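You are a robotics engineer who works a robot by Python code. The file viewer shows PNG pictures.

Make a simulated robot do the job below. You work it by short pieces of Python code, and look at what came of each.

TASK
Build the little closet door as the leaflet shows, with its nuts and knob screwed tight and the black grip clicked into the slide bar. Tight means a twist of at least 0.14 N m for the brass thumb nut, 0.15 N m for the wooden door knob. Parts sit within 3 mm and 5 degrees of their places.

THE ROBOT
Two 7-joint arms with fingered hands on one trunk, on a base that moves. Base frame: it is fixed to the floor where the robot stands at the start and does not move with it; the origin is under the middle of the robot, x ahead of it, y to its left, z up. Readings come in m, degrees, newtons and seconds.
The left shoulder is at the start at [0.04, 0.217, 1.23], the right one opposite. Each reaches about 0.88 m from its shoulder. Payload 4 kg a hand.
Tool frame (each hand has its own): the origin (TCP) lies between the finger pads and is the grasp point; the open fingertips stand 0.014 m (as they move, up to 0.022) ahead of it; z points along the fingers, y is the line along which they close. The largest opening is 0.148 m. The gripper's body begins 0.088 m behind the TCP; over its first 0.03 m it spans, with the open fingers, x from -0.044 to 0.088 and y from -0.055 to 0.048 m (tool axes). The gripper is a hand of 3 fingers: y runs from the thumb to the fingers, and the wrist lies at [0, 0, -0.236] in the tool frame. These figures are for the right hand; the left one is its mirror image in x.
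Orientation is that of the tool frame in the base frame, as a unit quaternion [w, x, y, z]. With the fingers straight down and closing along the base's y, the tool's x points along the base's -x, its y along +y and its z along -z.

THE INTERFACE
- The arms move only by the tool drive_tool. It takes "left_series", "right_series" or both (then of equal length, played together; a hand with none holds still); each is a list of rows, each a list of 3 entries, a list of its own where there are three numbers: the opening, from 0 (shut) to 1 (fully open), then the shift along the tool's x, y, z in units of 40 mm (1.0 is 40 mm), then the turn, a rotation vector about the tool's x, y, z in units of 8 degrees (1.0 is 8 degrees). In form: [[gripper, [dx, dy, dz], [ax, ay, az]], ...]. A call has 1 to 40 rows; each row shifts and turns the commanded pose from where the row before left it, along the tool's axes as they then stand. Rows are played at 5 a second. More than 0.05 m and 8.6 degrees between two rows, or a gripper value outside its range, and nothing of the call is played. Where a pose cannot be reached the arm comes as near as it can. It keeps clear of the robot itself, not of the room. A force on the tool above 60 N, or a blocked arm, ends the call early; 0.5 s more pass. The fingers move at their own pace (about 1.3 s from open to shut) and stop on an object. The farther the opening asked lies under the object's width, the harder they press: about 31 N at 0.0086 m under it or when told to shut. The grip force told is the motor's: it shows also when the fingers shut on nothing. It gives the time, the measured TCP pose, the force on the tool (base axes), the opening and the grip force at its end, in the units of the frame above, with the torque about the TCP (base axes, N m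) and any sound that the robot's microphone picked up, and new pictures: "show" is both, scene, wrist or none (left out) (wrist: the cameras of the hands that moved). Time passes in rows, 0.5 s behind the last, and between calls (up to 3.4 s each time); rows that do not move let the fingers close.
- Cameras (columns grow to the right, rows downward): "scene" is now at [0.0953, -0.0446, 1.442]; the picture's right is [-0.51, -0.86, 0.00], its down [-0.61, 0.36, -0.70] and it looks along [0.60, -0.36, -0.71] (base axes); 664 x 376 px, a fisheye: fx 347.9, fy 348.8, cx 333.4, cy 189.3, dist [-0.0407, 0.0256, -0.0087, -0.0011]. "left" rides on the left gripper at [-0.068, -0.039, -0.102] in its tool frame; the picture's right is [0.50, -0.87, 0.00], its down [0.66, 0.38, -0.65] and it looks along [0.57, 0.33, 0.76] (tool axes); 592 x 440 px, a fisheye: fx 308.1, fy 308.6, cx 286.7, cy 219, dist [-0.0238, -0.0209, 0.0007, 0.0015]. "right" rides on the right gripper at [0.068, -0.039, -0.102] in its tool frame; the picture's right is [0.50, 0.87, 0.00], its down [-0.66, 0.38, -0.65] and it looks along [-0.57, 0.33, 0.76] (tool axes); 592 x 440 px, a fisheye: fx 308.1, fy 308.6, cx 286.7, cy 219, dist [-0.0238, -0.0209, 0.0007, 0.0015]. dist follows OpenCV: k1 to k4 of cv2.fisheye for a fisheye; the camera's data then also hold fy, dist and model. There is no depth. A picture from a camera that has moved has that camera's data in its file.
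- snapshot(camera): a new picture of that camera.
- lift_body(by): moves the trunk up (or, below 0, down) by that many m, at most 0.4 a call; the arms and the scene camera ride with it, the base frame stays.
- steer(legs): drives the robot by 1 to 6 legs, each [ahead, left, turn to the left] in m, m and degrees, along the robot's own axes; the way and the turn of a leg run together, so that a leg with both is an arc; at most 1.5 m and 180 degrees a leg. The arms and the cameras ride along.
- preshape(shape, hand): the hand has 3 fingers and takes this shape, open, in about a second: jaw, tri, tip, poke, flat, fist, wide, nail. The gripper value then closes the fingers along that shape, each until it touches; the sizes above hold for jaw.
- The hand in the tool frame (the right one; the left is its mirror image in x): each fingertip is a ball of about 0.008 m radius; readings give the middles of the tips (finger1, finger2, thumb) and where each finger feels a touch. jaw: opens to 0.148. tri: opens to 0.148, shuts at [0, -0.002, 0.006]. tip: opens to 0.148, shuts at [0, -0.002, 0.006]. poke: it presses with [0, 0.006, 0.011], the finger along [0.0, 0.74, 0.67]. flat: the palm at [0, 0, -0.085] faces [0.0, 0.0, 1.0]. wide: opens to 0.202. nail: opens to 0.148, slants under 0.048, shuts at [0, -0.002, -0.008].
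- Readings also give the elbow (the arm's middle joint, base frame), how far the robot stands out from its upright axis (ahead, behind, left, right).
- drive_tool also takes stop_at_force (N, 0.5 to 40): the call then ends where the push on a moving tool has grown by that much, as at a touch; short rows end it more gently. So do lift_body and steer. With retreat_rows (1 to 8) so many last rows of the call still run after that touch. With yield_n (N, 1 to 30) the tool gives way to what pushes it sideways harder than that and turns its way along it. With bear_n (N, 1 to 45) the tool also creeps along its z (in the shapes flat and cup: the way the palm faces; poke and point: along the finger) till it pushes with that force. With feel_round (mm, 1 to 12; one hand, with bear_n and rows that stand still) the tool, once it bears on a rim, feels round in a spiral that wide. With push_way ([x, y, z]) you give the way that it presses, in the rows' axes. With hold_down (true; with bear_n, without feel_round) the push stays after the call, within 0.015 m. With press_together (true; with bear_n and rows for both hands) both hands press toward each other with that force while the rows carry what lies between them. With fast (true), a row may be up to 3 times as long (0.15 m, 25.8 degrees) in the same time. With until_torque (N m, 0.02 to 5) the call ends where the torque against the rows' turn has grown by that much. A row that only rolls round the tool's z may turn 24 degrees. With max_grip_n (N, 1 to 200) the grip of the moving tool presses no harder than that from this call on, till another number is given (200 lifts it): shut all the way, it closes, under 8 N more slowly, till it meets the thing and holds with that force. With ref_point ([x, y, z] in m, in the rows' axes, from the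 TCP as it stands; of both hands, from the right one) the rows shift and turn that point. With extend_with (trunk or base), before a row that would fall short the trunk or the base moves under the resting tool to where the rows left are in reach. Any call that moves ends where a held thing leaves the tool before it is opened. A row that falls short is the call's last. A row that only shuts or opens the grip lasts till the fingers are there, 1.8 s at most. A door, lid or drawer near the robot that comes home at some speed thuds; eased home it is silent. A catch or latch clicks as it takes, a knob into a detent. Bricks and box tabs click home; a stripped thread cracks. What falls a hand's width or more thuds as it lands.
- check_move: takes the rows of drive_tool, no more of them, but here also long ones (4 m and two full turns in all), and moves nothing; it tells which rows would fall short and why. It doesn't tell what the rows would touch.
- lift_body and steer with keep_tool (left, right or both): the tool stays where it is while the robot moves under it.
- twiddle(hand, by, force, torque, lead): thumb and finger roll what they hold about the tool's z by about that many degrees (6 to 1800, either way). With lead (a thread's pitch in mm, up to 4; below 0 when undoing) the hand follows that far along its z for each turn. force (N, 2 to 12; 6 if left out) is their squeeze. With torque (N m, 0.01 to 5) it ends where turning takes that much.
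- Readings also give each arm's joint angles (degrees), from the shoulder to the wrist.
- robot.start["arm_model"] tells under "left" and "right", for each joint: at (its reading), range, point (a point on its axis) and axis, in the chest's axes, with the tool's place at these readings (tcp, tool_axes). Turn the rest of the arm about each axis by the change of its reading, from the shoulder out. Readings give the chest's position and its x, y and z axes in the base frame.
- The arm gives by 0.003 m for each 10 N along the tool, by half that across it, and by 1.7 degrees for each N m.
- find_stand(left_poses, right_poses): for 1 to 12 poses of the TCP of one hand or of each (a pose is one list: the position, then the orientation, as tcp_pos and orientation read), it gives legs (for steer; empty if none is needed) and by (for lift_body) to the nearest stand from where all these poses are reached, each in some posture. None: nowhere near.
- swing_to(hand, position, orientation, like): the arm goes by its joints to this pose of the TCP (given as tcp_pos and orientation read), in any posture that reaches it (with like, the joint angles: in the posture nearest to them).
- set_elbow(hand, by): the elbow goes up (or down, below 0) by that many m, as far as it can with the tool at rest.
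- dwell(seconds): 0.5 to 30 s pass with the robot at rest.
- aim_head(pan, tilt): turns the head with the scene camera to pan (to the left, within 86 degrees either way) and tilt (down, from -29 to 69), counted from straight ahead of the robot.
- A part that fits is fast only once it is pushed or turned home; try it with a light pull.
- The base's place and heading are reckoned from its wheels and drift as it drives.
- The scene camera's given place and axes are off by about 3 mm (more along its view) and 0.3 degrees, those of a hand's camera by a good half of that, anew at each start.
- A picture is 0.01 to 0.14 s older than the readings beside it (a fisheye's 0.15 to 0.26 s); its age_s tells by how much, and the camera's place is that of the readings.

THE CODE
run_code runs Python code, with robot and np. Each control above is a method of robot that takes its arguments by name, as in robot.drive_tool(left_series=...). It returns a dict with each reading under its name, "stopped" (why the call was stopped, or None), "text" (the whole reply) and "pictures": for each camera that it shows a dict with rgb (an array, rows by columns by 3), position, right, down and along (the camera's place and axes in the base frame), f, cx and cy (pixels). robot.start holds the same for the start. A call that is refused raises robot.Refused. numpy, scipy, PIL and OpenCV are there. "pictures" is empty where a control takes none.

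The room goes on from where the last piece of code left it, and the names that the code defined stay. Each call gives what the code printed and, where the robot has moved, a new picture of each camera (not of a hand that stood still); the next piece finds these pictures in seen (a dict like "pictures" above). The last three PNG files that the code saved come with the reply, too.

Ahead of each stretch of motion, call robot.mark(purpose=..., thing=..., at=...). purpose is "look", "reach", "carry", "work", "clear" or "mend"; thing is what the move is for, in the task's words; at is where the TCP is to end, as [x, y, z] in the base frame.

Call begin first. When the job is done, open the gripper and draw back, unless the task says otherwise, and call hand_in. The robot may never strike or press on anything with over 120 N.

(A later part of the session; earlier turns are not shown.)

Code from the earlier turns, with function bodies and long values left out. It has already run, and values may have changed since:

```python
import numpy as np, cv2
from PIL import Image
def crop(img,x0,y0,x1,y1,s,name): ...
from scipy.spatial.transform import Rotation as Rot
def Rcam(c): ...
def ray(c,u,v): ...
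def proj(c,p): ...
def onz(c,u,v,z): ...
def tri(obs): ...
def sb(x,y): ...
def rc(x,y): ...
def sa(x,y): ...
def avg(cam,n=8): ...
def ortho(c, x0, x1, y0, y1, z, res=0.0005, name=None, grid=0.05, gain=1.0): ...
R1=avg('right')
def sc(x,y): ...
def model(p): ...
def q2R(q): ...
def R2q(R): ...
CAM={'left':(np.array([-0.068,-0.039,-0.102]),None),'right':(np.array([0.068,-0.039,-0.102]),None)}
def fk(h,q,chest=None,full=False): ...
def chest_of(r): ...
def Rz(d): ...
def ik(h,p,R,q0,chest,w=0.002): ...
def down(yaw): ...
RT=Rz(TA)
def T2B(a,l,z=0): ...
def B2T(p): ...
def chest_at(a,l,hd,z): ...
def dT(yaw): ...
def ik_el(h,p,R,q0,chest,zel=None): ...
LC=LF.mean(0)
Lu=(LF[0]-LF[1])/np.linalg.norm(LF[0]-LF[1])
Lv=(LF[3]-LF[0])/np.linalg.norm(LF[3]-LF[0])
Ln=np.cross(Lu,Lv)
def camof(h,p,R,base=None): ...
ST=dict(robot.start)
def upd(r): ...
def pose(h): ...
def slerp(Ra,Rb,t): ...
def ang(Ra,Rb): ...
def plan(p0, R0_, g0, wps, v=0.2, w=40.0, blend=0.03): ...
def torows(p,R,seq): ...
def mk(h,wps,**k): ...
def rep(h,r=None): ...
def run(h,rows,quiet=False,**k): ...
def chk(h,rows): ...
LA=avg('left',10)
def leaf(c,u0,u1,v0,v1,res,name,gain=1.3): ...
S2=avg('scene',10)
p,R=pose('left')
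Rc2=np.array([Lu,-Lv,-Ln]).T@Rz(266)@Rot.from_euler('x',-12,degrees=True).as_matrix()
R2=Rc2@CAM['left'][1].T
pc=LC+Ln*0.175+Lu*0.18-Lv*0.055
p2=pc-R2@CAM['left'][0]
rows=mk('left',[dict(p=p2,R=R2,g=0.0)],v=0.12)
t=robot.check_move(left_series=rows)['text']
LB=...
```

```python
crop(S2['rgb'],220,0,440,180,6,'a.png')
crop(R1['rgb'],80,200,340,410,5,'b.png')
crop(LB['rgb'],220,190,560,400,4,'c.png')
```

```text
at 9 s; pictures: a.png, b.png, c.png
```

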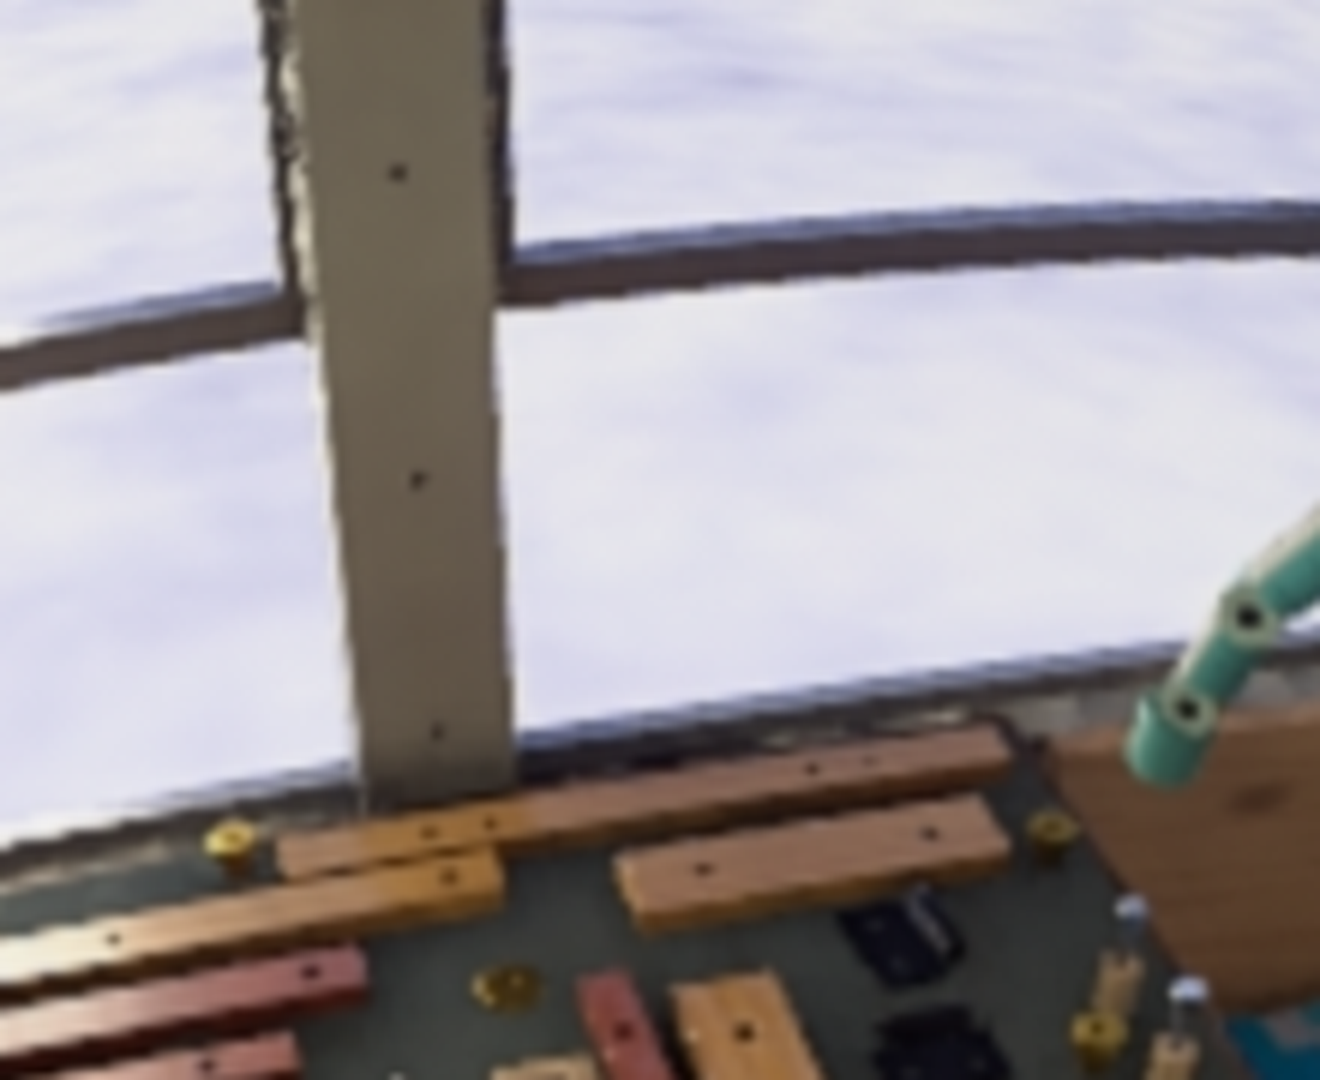

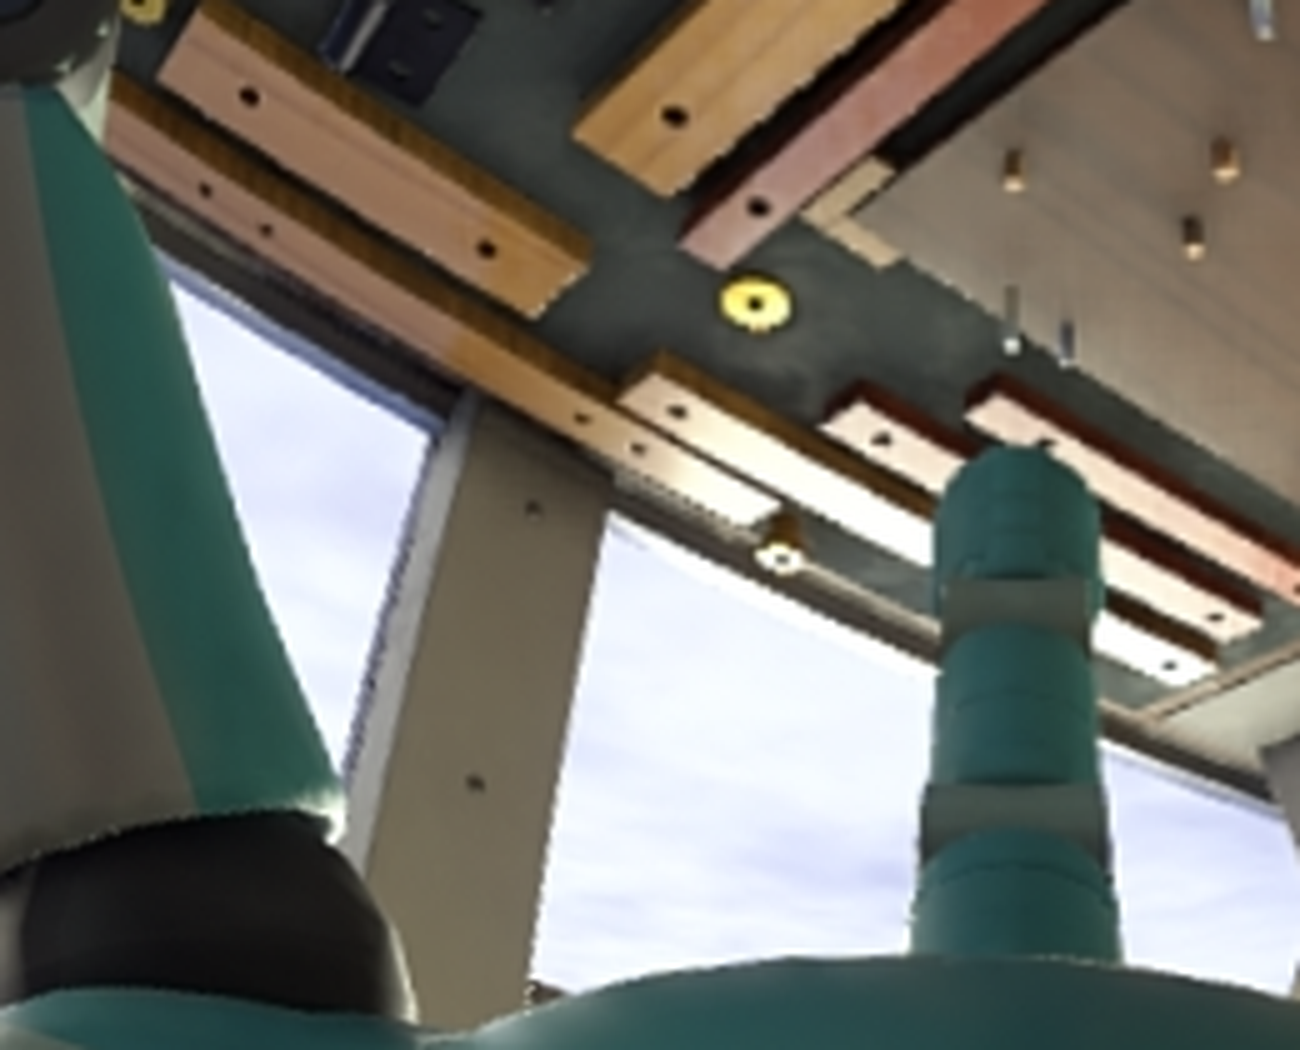

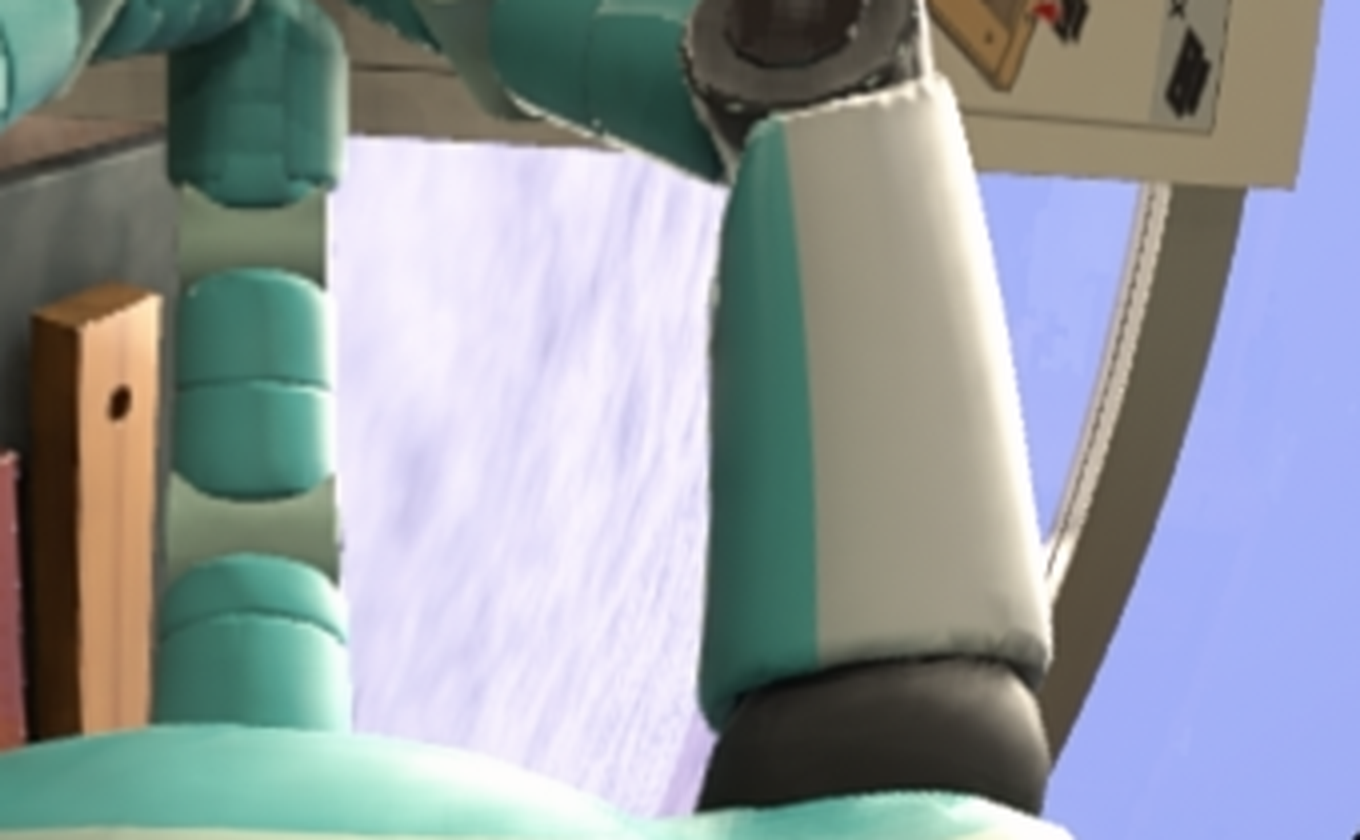

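```python
def cp(x0,y0,s): return lambda x,y:(x0+(x+.5)/s-.5,y0+(y+.5)/s-.5)
A=cp(220,0,6);B=cp(80,200,5)
for k,a,b in [('rivet1',(436,733),(533,508)),('rivet2',(418,480),(476,783)),('fr1',(430,833),(638,447)),('fr2',(491,823),(582,418)),('fr4',(811,768),(265,231)),('fr5',(870,761),(205,189)),('nr R',(449,877),(678,411)),('nut',(230,834),(781,557)),('mid',(311,971),(881,439))]:
    p,e=tri([(S2,*A(*a)),(R1,*B(*b))]); print(k,B2T(p),e)
def orthoT(c,a0,a1,l0,l1,z,res=0.0005,name=None,grid=0.05,gain=1.0,interp=cv2.INTER_CUBIC):
    As=np.arange(a1,a0,-res); Ls=np.arange(l1,l0,-res)
    X,Y=np.meshgrid(As,Ls,indexing='ij')
    uv=proj(c,np.stack([X,Y,np.full_like(X,z)],-1)@RT.T).astype(np.float32)
    im=cv2.remap(c['rgb'],uv[...,0],uv[...,1],interp)
    if gain!=1: im=np.clip(255*(im/255.)**(1/gain),0,255).astype(np.uint8)
    im=np.ascontiguousarray(im)
    if grid:
        for x in np.arange(np.ceil(a0/grid)*grid,a1,grid):
            r=int(round((a1-x)/res)); cv2.line(im,(0,r),(12,r),(255,255,0),1); cv2.putText(im,'%.3f'%x,(14,r+4),0,0.4,(255,255,0),1)
        for y in np.arange(np.ceil(l0/grid)*grid,l1,grid):
            r=int(round((l1-y)/res)); cv2.line(im,(r,0),(r,12),(255,255,0),1); cv2.putText(im,'%.3f'%y,(r-20,24),0,0.4,(255,255,0),1)
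    if name: Image.fromarray(im).save(name)
    return im
orthoT(S2,0.42,0.97,-0.45,0.28,0.846,0.0005,'a.png')
for q4 in (2,11,20,30,100,130,140,144):
    pts=fk('right',[60,70,-60,q4,-100,100,0],None,True)[2]; print(q4,np.linalg.norm(pts[5]-pts[1]).round(4))
```

```text
rivet1 [ 0.9609 -0.1336  0.8578] [np.float64(0.03), np.float64(0.03)]
rivet2 [ 0.9578 -0.1342  1.0012] [np.float64(0.19), np.float64(0.24)]
fr1 [ 0.8974 -0.118   0.8445] [np.float64(0.05), np.float64(0.07)]
fr2 [ 0.8974 -0.1477  0.8447] [np.float64(0.14), np.float64(0.18)]
fr4 [ 0.8965 -0.3083  0.8462] [np.float64(0.07), np.float64(0.1)]
fr5 [ 0.8951 -0.3388  0.8458] [np.float64(0.05), np.float64(0.07)]
nr R [ 0.8621 -0.1204  0.8439] [np.float64(0.05), np.float64(0.07)]
nut [ 0.9147 -0.0241  0.8514] [np.float64(0.45), np.float64(0.54)]
mid [ 0.8125 -0.0483  0.8449] [np.float64(0.14), np.float64(0.17)]
2 0.6439
11 0.6458
20 0.6438
30 0.637
100 0.4642
130 0.3357
140 0.2883
144 0.269
at 9 s; pictures: a.png
```

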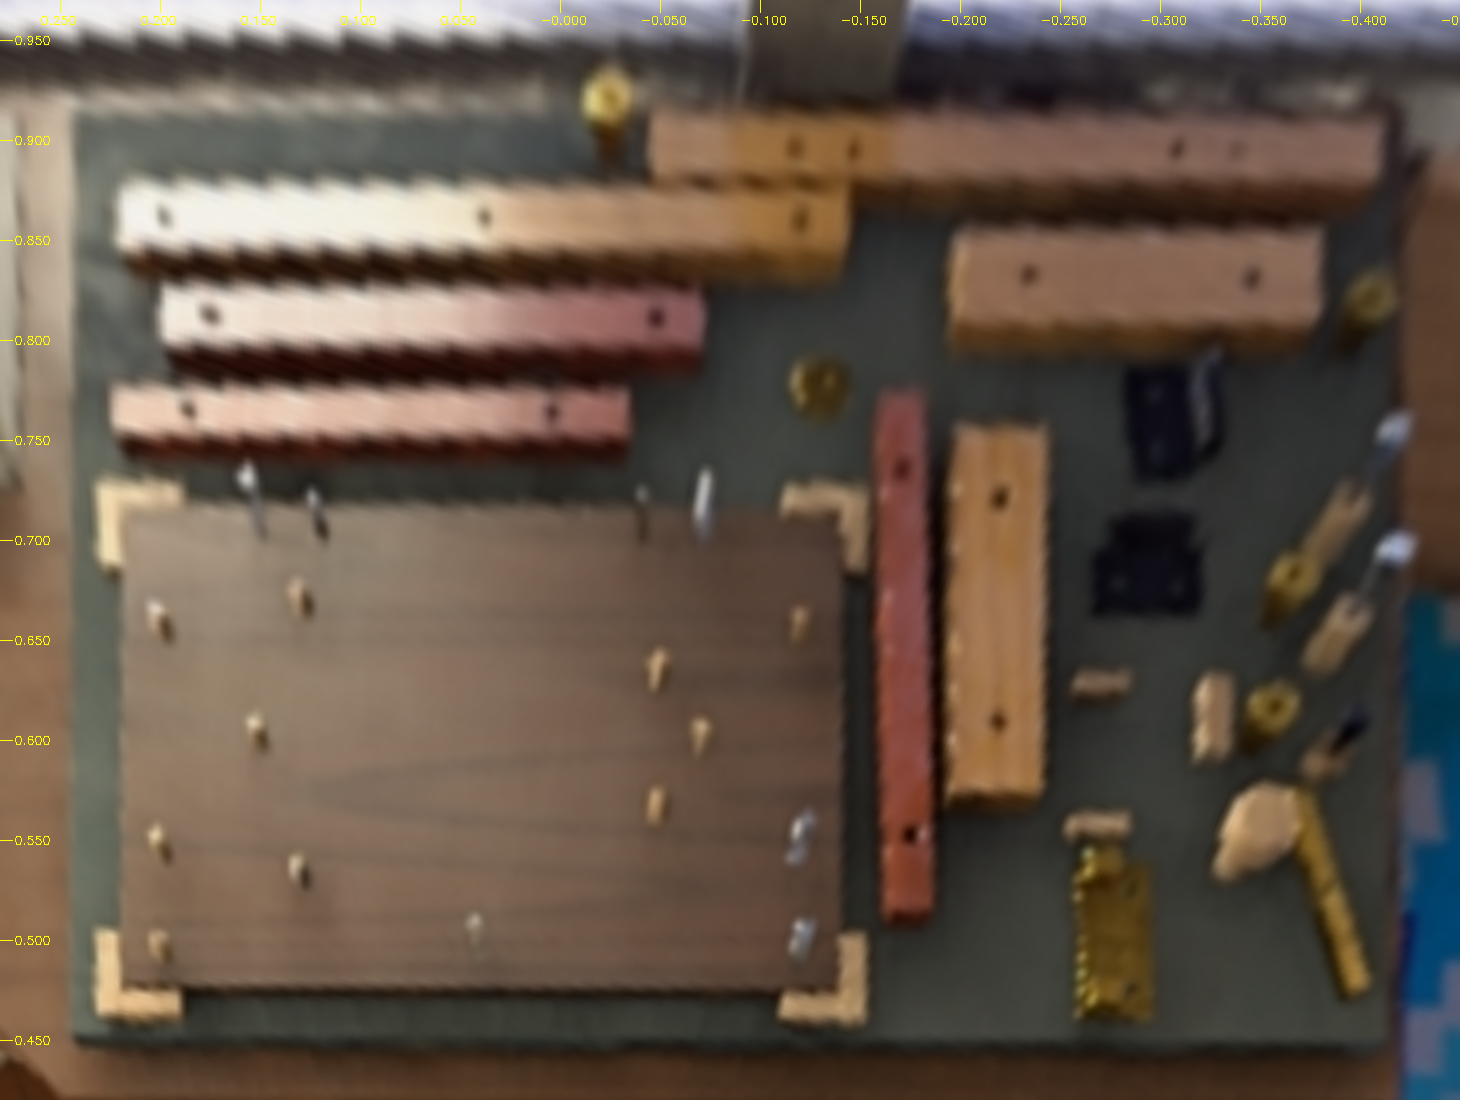

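```python
chN=chest_at(0.137,-0.01,35,1.23); chC=chest_of(ST)
def N2C(p,R):  # pose at new stand -> same robot-relative pose now
    M=chC[1]@chN[1].T; return chC[0]+M@(p-chN[0]),M@R
qL=np.array(ST['left_joint angles']); out=[]
pc=T2B(0.40,0.50,1.12); tg=T2B(0.63,0.02,0.84); al=(tg-pc)/np.linalg.norm(tg-pc)
rt=np.cross(al,[0,0,1]); rt/=np.linalg.norm(rt); dn=np.cross(al,rt)
for roll in range(0,360,30):
    Rc=np.array([rt,dn,al]).T@Rz(roll)@Rot.from_euler('x',-14,degrees=True).as_matrix()
    R=Rc@CAM['left'][1].T; p=pc-R@CAM['left'][0]
    q,e,er=ik_el('left',p,R,qL,chN)
    tips=np.array([B2T(p+R@np.array(t)) for t in robot.start['left_fingertips']])
    pn,Rn=N2C(p,R)
    print(roll,B2T(p),np.round(q),round(e,3),round(er,1),'turn',round(ang(pose('left')[1],Rn)),'minl',tips[:,1].min().round(3),'el',B2T(fk('left',q,chN,True)[2][3]),'now',pn)
    out.append((pn,Rn))
```

```text
0 [0.444  0.4096 1.0406] [  96.   40. -145.   72. -117.  -99.   14.] 0.0 0.0 turn 150 minl 0.373 el [0.1549 0.5405 1.2346] now [0.4931 0.165  1.0358]
30 [0.4552 0.4132 1.0437] [  92.   30. -145.   53. -109. -123.    6.] 0.0 0.0 turn 174 minl 0.39 el [0.2123 0.5163 1.2188] now [0.5043 0.1615 1.0388]
60 [0.4645 0.4131 1.0515] [  92.   23. -145.   40.  -33.  140.   67.] 0.0 0.0 turn 163 minl 0.391 el [0.253  0.4916 1.2195] now [0.5119 0.1561 1.0466]
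90 [0.4695 0.4093 1.0619] [  98.   21. -143.   43.  -40.  133.   47.] 0.0 0.0 turn 139 minl 0.373 el [0.2629 0.4834 1.2564] now [0.5138 0.1502 1.057 ]
120 [0.4687 0.403  1.0722] [ 104.   27. -129.   59.  -48.  111.   44.] 0.0 0.0 turn 117 minl 0.366 el [0.2282 0.5009 1.2955] now [0.5096 0.1453 1.0673]
150 [0.4624 0.3956 1.0796] [ 107.   37. -117.   78.  -58.   91.   43.] 0.0 0.0 turn 97 minl 0.351 el [0.1744 0.5244 1.3096] now [0.5003 0.1429 1.0748]
180 [0.4523 0.3893 1.0821] [ 110.   46. -113.   97.  -66.   72.   37.] 0.0 0.0 turn 82 minl 0.326 el [0.1177 0.5408 1.3128] now [0.4884 0.1436 1.0773]
210 [0.4411 0.3858 1.0791] [ 113.   54. -117.  112.  -69.   50.   25.] 0.0 0.0 turn 75 minl 0.311 el [0.0624 0.5489 1.31  ] now [0.4772 0.1471 1.0743]
240 [0.4318 0.3859 1.0713] [ 114.   62. -125.  120.  -65.   29.   -1.] 0.0 0.0 turn 77 minl 0.311 el [0.0174 0.5517 1.2943] now [0.4696 0.1525 1.0666]
270 [0.4269 0.3896 1.0608] [ 119.   60. -145.  118. -156.  -20.   83.] 0.0 0.0 turn 89 minl 0.325 el [0.0156 0.5495 1.3049] now [0.4676 0.1584 1.0561]
300 [0.4277 0.396  1.0505] [ 110.   58. -145.  108. -134.  -44.   43.] 0.0 0.0 turn 106 minl 0.351 el [0.0364 0.5552 1.2767] now [0.4719 0.1632 1.0458]
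330 [0.4339 0.4033 1.0431] [ 101.   50. -145.   92. -125.  -73.   25.] 0.0 0.0 turn 127 minl 0.367 el [0.0908 0.5541 1.2552] now [0.4812 0.1656 1.0384]
at 9 s; pictures: none, as the robot has not moved
```

```python
pn,Rn=out[6]
p,R=pose('left')
rows=mk('left',[dict(p=p+Ln*0.08+np.array([0,0,0.02]),g=0.15),dict(p=pn,R=Rn,g=1.0)],v=0.22,blend=0.05)
t=robot.check_move(left_series=rows)['text']; print(t)
assert t.startswith('every')
robot.mark(purpose='clear',thing='leaflet',at=[float(x) for x in pn])
run('left',rows)
tgt=T2B(0.137,-0.01)[:2]-np.array(ST['robot x, y, heading'][:2]); th=20.3
d=Rz(-th/2)[:2,:2]@tgt/np.sinc(np.radians(th/2)/np.pi); print(d)
pe=T2B(0.137,-0.01)+Rz(20.2)@np.array(ST['right_tcp_pos'])
robot.mark(purpose='reach',thing='door rails',at=[float(x) for x in pe])
r=upd(robot.steer(legs=[[float(d[0]),float(d[1]),th]])); print(r['text'])
r=upd(robot.aim_head(pan=-42,tilt=50))
print(B2T(ST['chest position']))
```

```text
every row is in reach
left fingertips at the last pose, as now bent (base frame): [[0.481, 0.145, 1.07], [0.486, 0.135, 1.077], [0.499, 0.145, 1.069]]
left t=12.7 p=[0.4859 0.1459 1.0779] gap=0.1479 gf=0.2 F=[0.2, 0.1, -0.2] M=[0.03, -0.01, 0.02] q=[103, 48, -102, 98, -74, 77, 40] el=[0.3001, 0.4721, 1.2841]
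  | left joints allow a turn about the tool's z of: [210.0, -150.0]
[ 0.1195 -0.0651]
time: 15.0
left_tcp_pos: [0.5358, 0.2569, 1.0771]
left_orientation: [0.25, 0.864, -0.401, 0.176]
left_ft_force: [0.1, 0.5, -0.1]
left_torque: [-0.03, 0.02, 0.03]
left_finger_gap: 0.1479
left_grasp_force: 0.1
left_shape: jaw
left_fingertips: [[-0.0715, 0.0406, 0.0059], [0.0702, 0.0414, 0.0056], [0.0, -0.0825, 0.0063]]
left_joint angles: [103.2, 48.4, -102.2, 98.3, -73.8, 77.0, 40.1]
left_elbow: [0.2525, 0.5007, 1.2839]
right_tcp_pos: [0.5938, -0.3272, 1.1324]
right_orientation: [-0.001, -0.169, 0.986, 0.001]
right_ft_force: [0.4, -0.1, -0.3]
right_torque: [-0.02, 0.01, -0.01]
right_finger_gap: 0.1482
right_grasp_force: 0.0
right_shape: jaw
right_fingertips: [[0.0712, 0.0398, 0.007], [-0.0715, 0.0407, 0.006], [0.0002, -0.0814, 0.0066]]
right_joint angles: [-9.6, 113.4, 18.5, 117.5, -98.5, 104.0, 89.8]
right_elbow: [0.3978, -0.5295, 1.3779]
trunk travel left (down, up): [-0.4, 0.106]
robot x, y, heading: [0.125, -0.0428, 19.2]
stands out: [0.573, 0.276, 0.543, 0.628]
chest position: [0.1303, -0.0426, 1.229]
chest axes: [[0.9427, 0.3338, -0.0029], [-0.3338, 0.9427, 0.0006], [0.0029, 0.0004, 1.0]]
head pan, tilt: [-30.6, 45.1]
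[ 0.1381 -0.0087  1.2291]
at 16 s; pictures: scene, right, left
```

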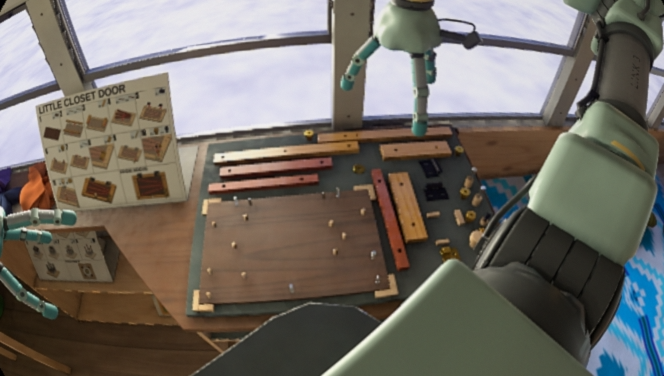

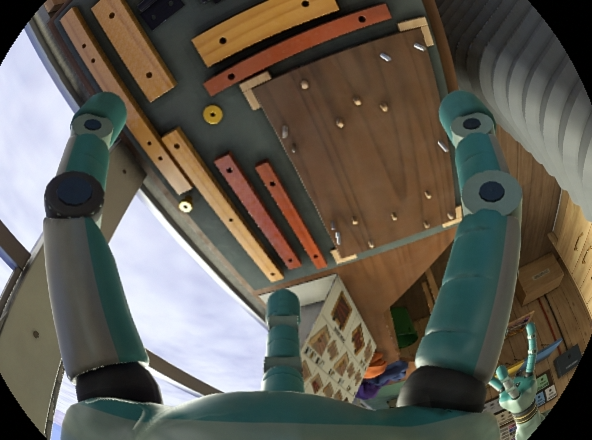

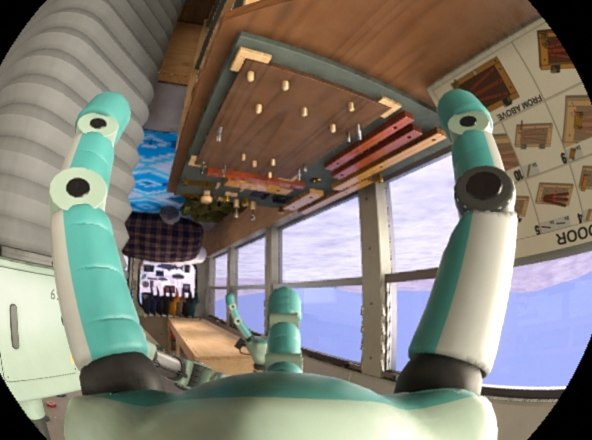

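```python
S3=avg('scene',8);R3=avg('right',8);L3=avg('left',8)
orthoT(R3,0.44,0.95,-0.45,0.28,0.845,0.0005,'a.png',gain=1.3)
orthoT(S3,0.44,0.95,-0.45,0.28,0.845,0.0005,'b.png',gain=1.3)
orthoT(L3,0.44,0.95,-0.45,0.28,0.845,0.0005,'c.png',gain=1.1)
print(R3['position'],S3['position'],L3['position'])
```

```text
[ 0.5451 -0.3858  1.2345] [ 0.2219 -0.0657  1.4351] [0.5152 0.3784 1.1148]
at 16 s; pictures: a.png, b.png, c.png
```

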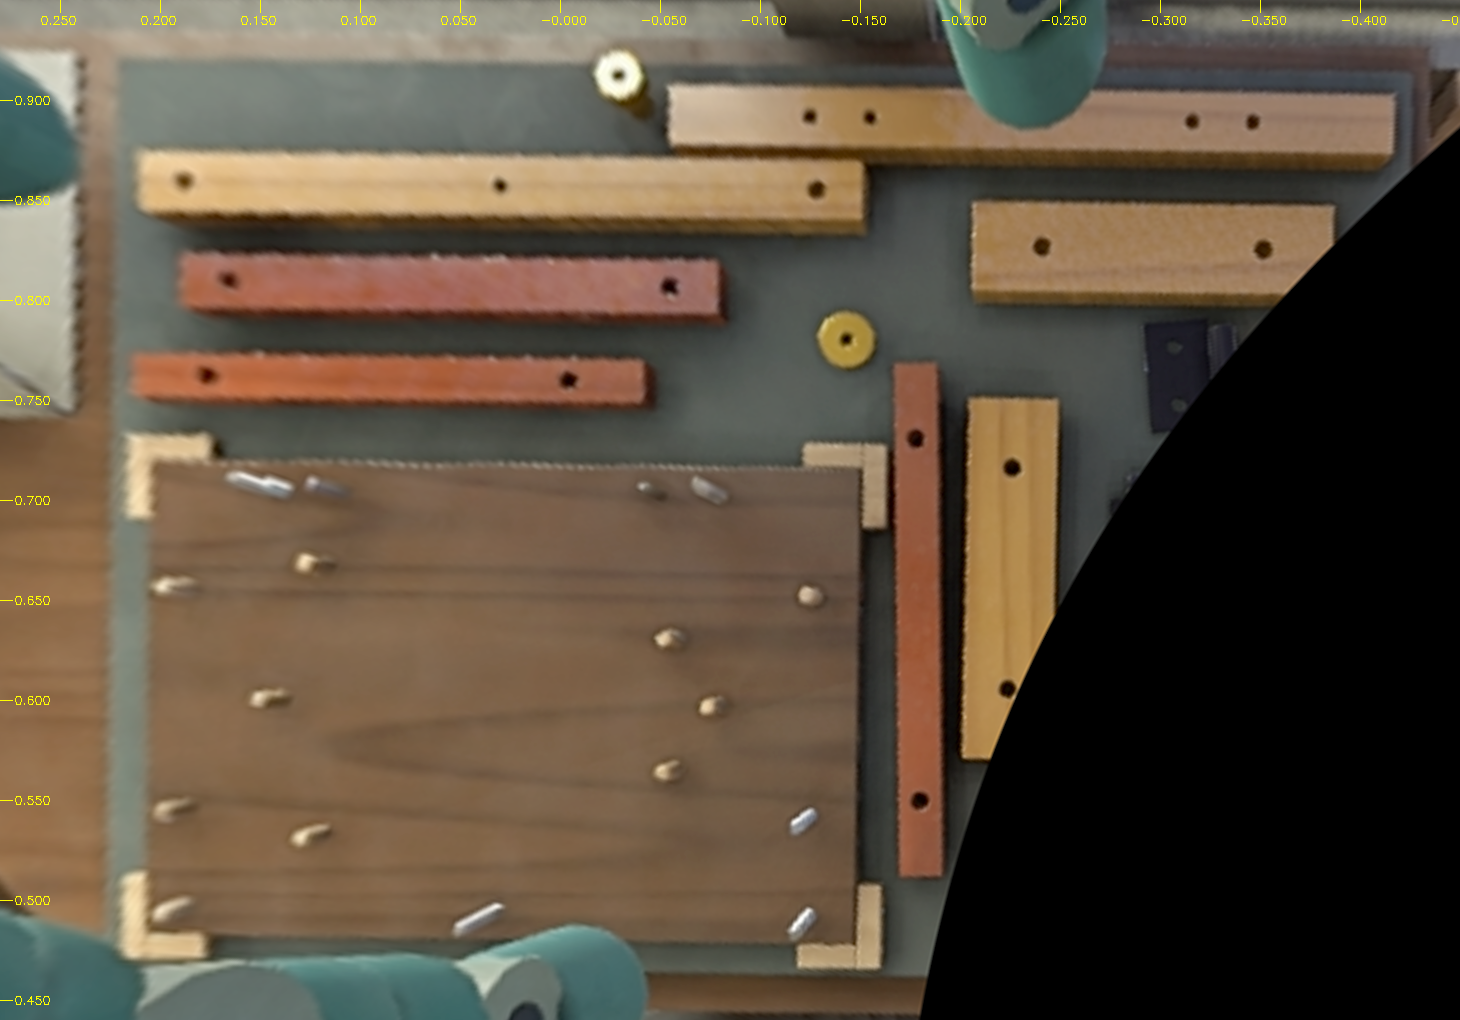

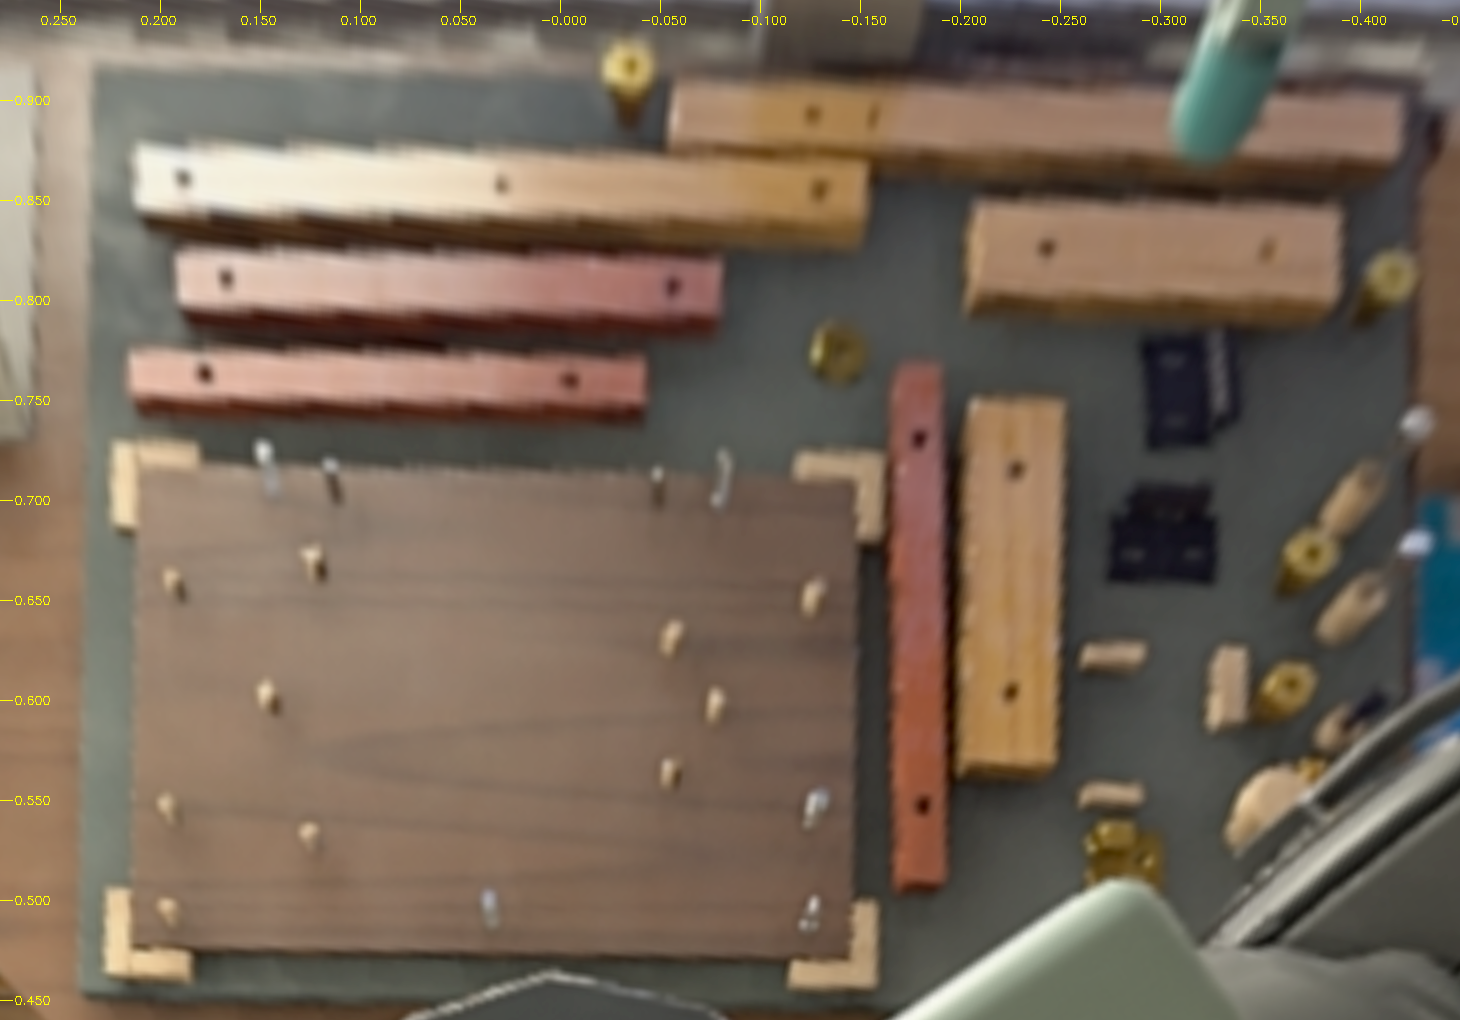

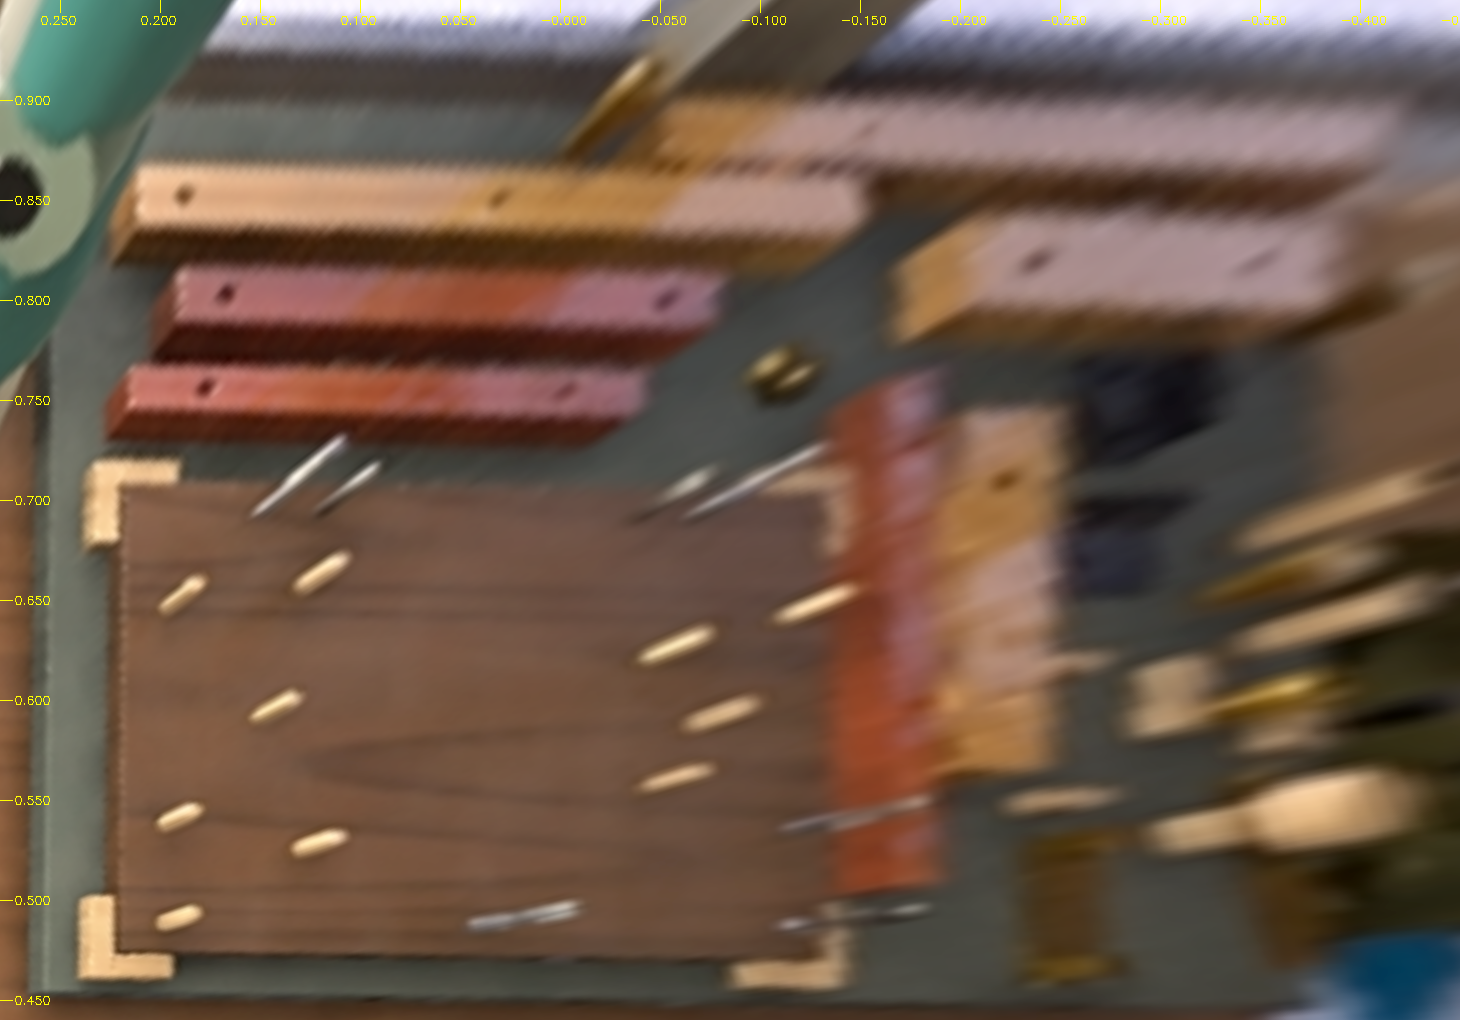

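```python
def patch(c,p,half,res,ex=None,ey=None):
    ex=RT[:,0] if ex is None else ex; ey=RT[:,1] if ey is None else ey
    s=np.arange(half,-half-res/2,-res); X,Y=np.meshgrid(s,s,indexing='ij')
    W=np.asarray(p)+X[...,None]*ex+Y[...,None]*ey
    uv=proj(c,W).astype(np.float32)
    return cv2.remap(c['rgb'].astype(np.float32),uv[...,0],uv[...,1],cv2.INTER_CUBIC),W,np.hypot(X,Y)
def holec(c,p,r=0.004,it=4):
    p=np.array(p,float)
    for i in range(it):
        im,W,d=patch(c,p,r*2,r/20); g=im[...,0]
        ring=(d>r*1.5)&(d<r*2); bg=np.median(g[ring]); lo=g[d<r*1.5].min()
        w=np.clip(((bg-g)/(bg-lo+1e-6)-0.25)/0.35,0,1)*(d<r*1.6)
        p=(W*w[...,None]).sum((0,1))/w.sum()
    return p,proj(c,p),2*np.sqrt((w>0.6).sum()/np.pi)*r/20
def o2T(x,y,a1=0.95,l1=0.28,res=0.0005): return a1-y*res,l1-x*res
H={'nrL':(184,180),'nrM':(500,185),'nrR':(816,189),'fr1':(809,116),'fr2':(869,117),'fr3':(1192,121),'fr4':(1253,122),'sA1':(1041,246),'sA2':(1263,249),'bmL':(228,280),'bmR':(669,286),'b1L':(207,375),'b1R':(568,380),'b2F':(915,438),'b2N':(919,801),'sB1':(1011,467),'sB2':(1007,688)}
HP={}
for k,xy in H.items():
    g=T2B(*o2T(*xy),0.845)
    pr_,uvr,dr=holec(R3,g); ps_,uvs,ds=holec(S3,g)
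    p,e=tri([(R3,*uvr),(S3,*uvs)]); HP[k]=pr_
    print(k,B2T(pr_),round(dr*1000,1),B2T(ps_),'tri',B2T(p))
for a,b in [('nrL','nrR'),('fr1','fr4'),('fr2','fr3'),('sA1','sA2'),('bmL','bmR'),('b1L','b1R'),('b2F','b2N'),('sB1','sB2')]:
    d=B2T(HP[a]-HP[b]); print(a,b,np.linalg.norm(d).round(4),np.degrees(np.arctan2(d[1],d[0])).round(2))
crop(R3['rgb'],235,10,470,275,5,'a.png')
crop(L3['rgb'],170,25,450,235,5,'b.png')
```

```text
nrL [0.8597 0.1881 0.845 ] 8.0 [0.861  0.1884 0.845 ] tri [0.8597 0.1879 0.8456]
nrM [0.8573 0.0301 0.845 ] 6.2 [0.8576 0.0291 0.845 ] tri [0.8565 0.0291 0.8462]
nrR [ 0.8553 -0.1281  0.845 ] 8.6 [ 0.8549 -0.1296  0.845 ] tri [ 0.8538 -0.129   0.8467]
fr1 [ 0.892  -0.1248  0.845 ] 6.7 [ 0.8929 -0.1263  0.845 ] tri [ 0.8899 -0.1257  0.8479]
fr2 [ 0.8914 -0.1548  0.845 ] 6.2 [ 0.8922 -0.1566  0.845 ] tri [ 0.8888 -0.1557  0.8484]
fr3 [ 0.8895 -0.3159  0.845 ] 6.9 [ 0.885 -0.33   0.845] tri [ 0.8742 -0.3175  0.8601]
fr4 [ 0.8892 -0.3462  0.845 ] 7.0 [ 0.8924 -0.3405  0.845 ] tri [ 0.8924 -0.3441  0.8431]
sA1 [ 0.8269 -0.2407  0.845 ] 8.8 [ 0.826  -0.2434  0.845 ] tri [ 0.8247 -0.2416  0.8475]
sA2 [ 0.8254 -0.3515  0.845 ] 9.1 [ 0.8246 -0.3531  0.845 ] tri [ 0.8248 -0.3522  0.8452]
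bmL [0.8101 0.1657 0.845 ] 7.8 [0.8107 0.1669 0.845 ] tri [0.8108 0.1669 0.8444]
bmR [ 0.807  -0.0546  0.845 ] 8.2 [ 0.8067 -0.0562  0.845 ] tri [ 0.8057 -0.0558  0.8467]
b1L [0.7625 0.1765 0.845 ] 8.3 [0.7634 0.1776 0.845 ] tri [0.7631 0.1774 0.8446]
b1R [ 0.76   -0.0039  0.845 ] 8.1 [ 0.7596 -0.005   0.845 ] tri [ 0.7594 -0.0048  0.8457]
b2F [ 0.7309 -0.1776  0.845 ] 8.6 [ 0.7307 -0.1794  0.845 ] tri [ 0.73   -0.1785  0.8466]
b2N [ 0.5499 -0.1796  0.845 ] 8.5 [ 0.5474 -0.1814  0.845 ] tri [ 0.5489 -0.1806  0.8436]
sB1 [ 0.7163 -0.2258  0.845 ] 8.7 [ 0.7151 -0.2277  0.845 ] tri [ 0.7156 -0.2267  0.8454]
sB2 [ 0.6051 -0.2249  0.845 ] 9.2 [ 0.6041 -0.2253  0.845 ] tri [ 0.6049 -0.2252  0.8441]
nrL nrR 0.3162 89.22
fr1 fr4 0.2214 89.29
fr2 fr3 0.1612 89.33
sA1 sA2 0.1107 89.26
bmL bmR 0.2203 89.18
b1L b1R 0.1804 89.21
b2F b2N 0.181 0.63
sB1 sB2 0.1112 -0.47
at 16 s; pictures: a.png, b.png
```

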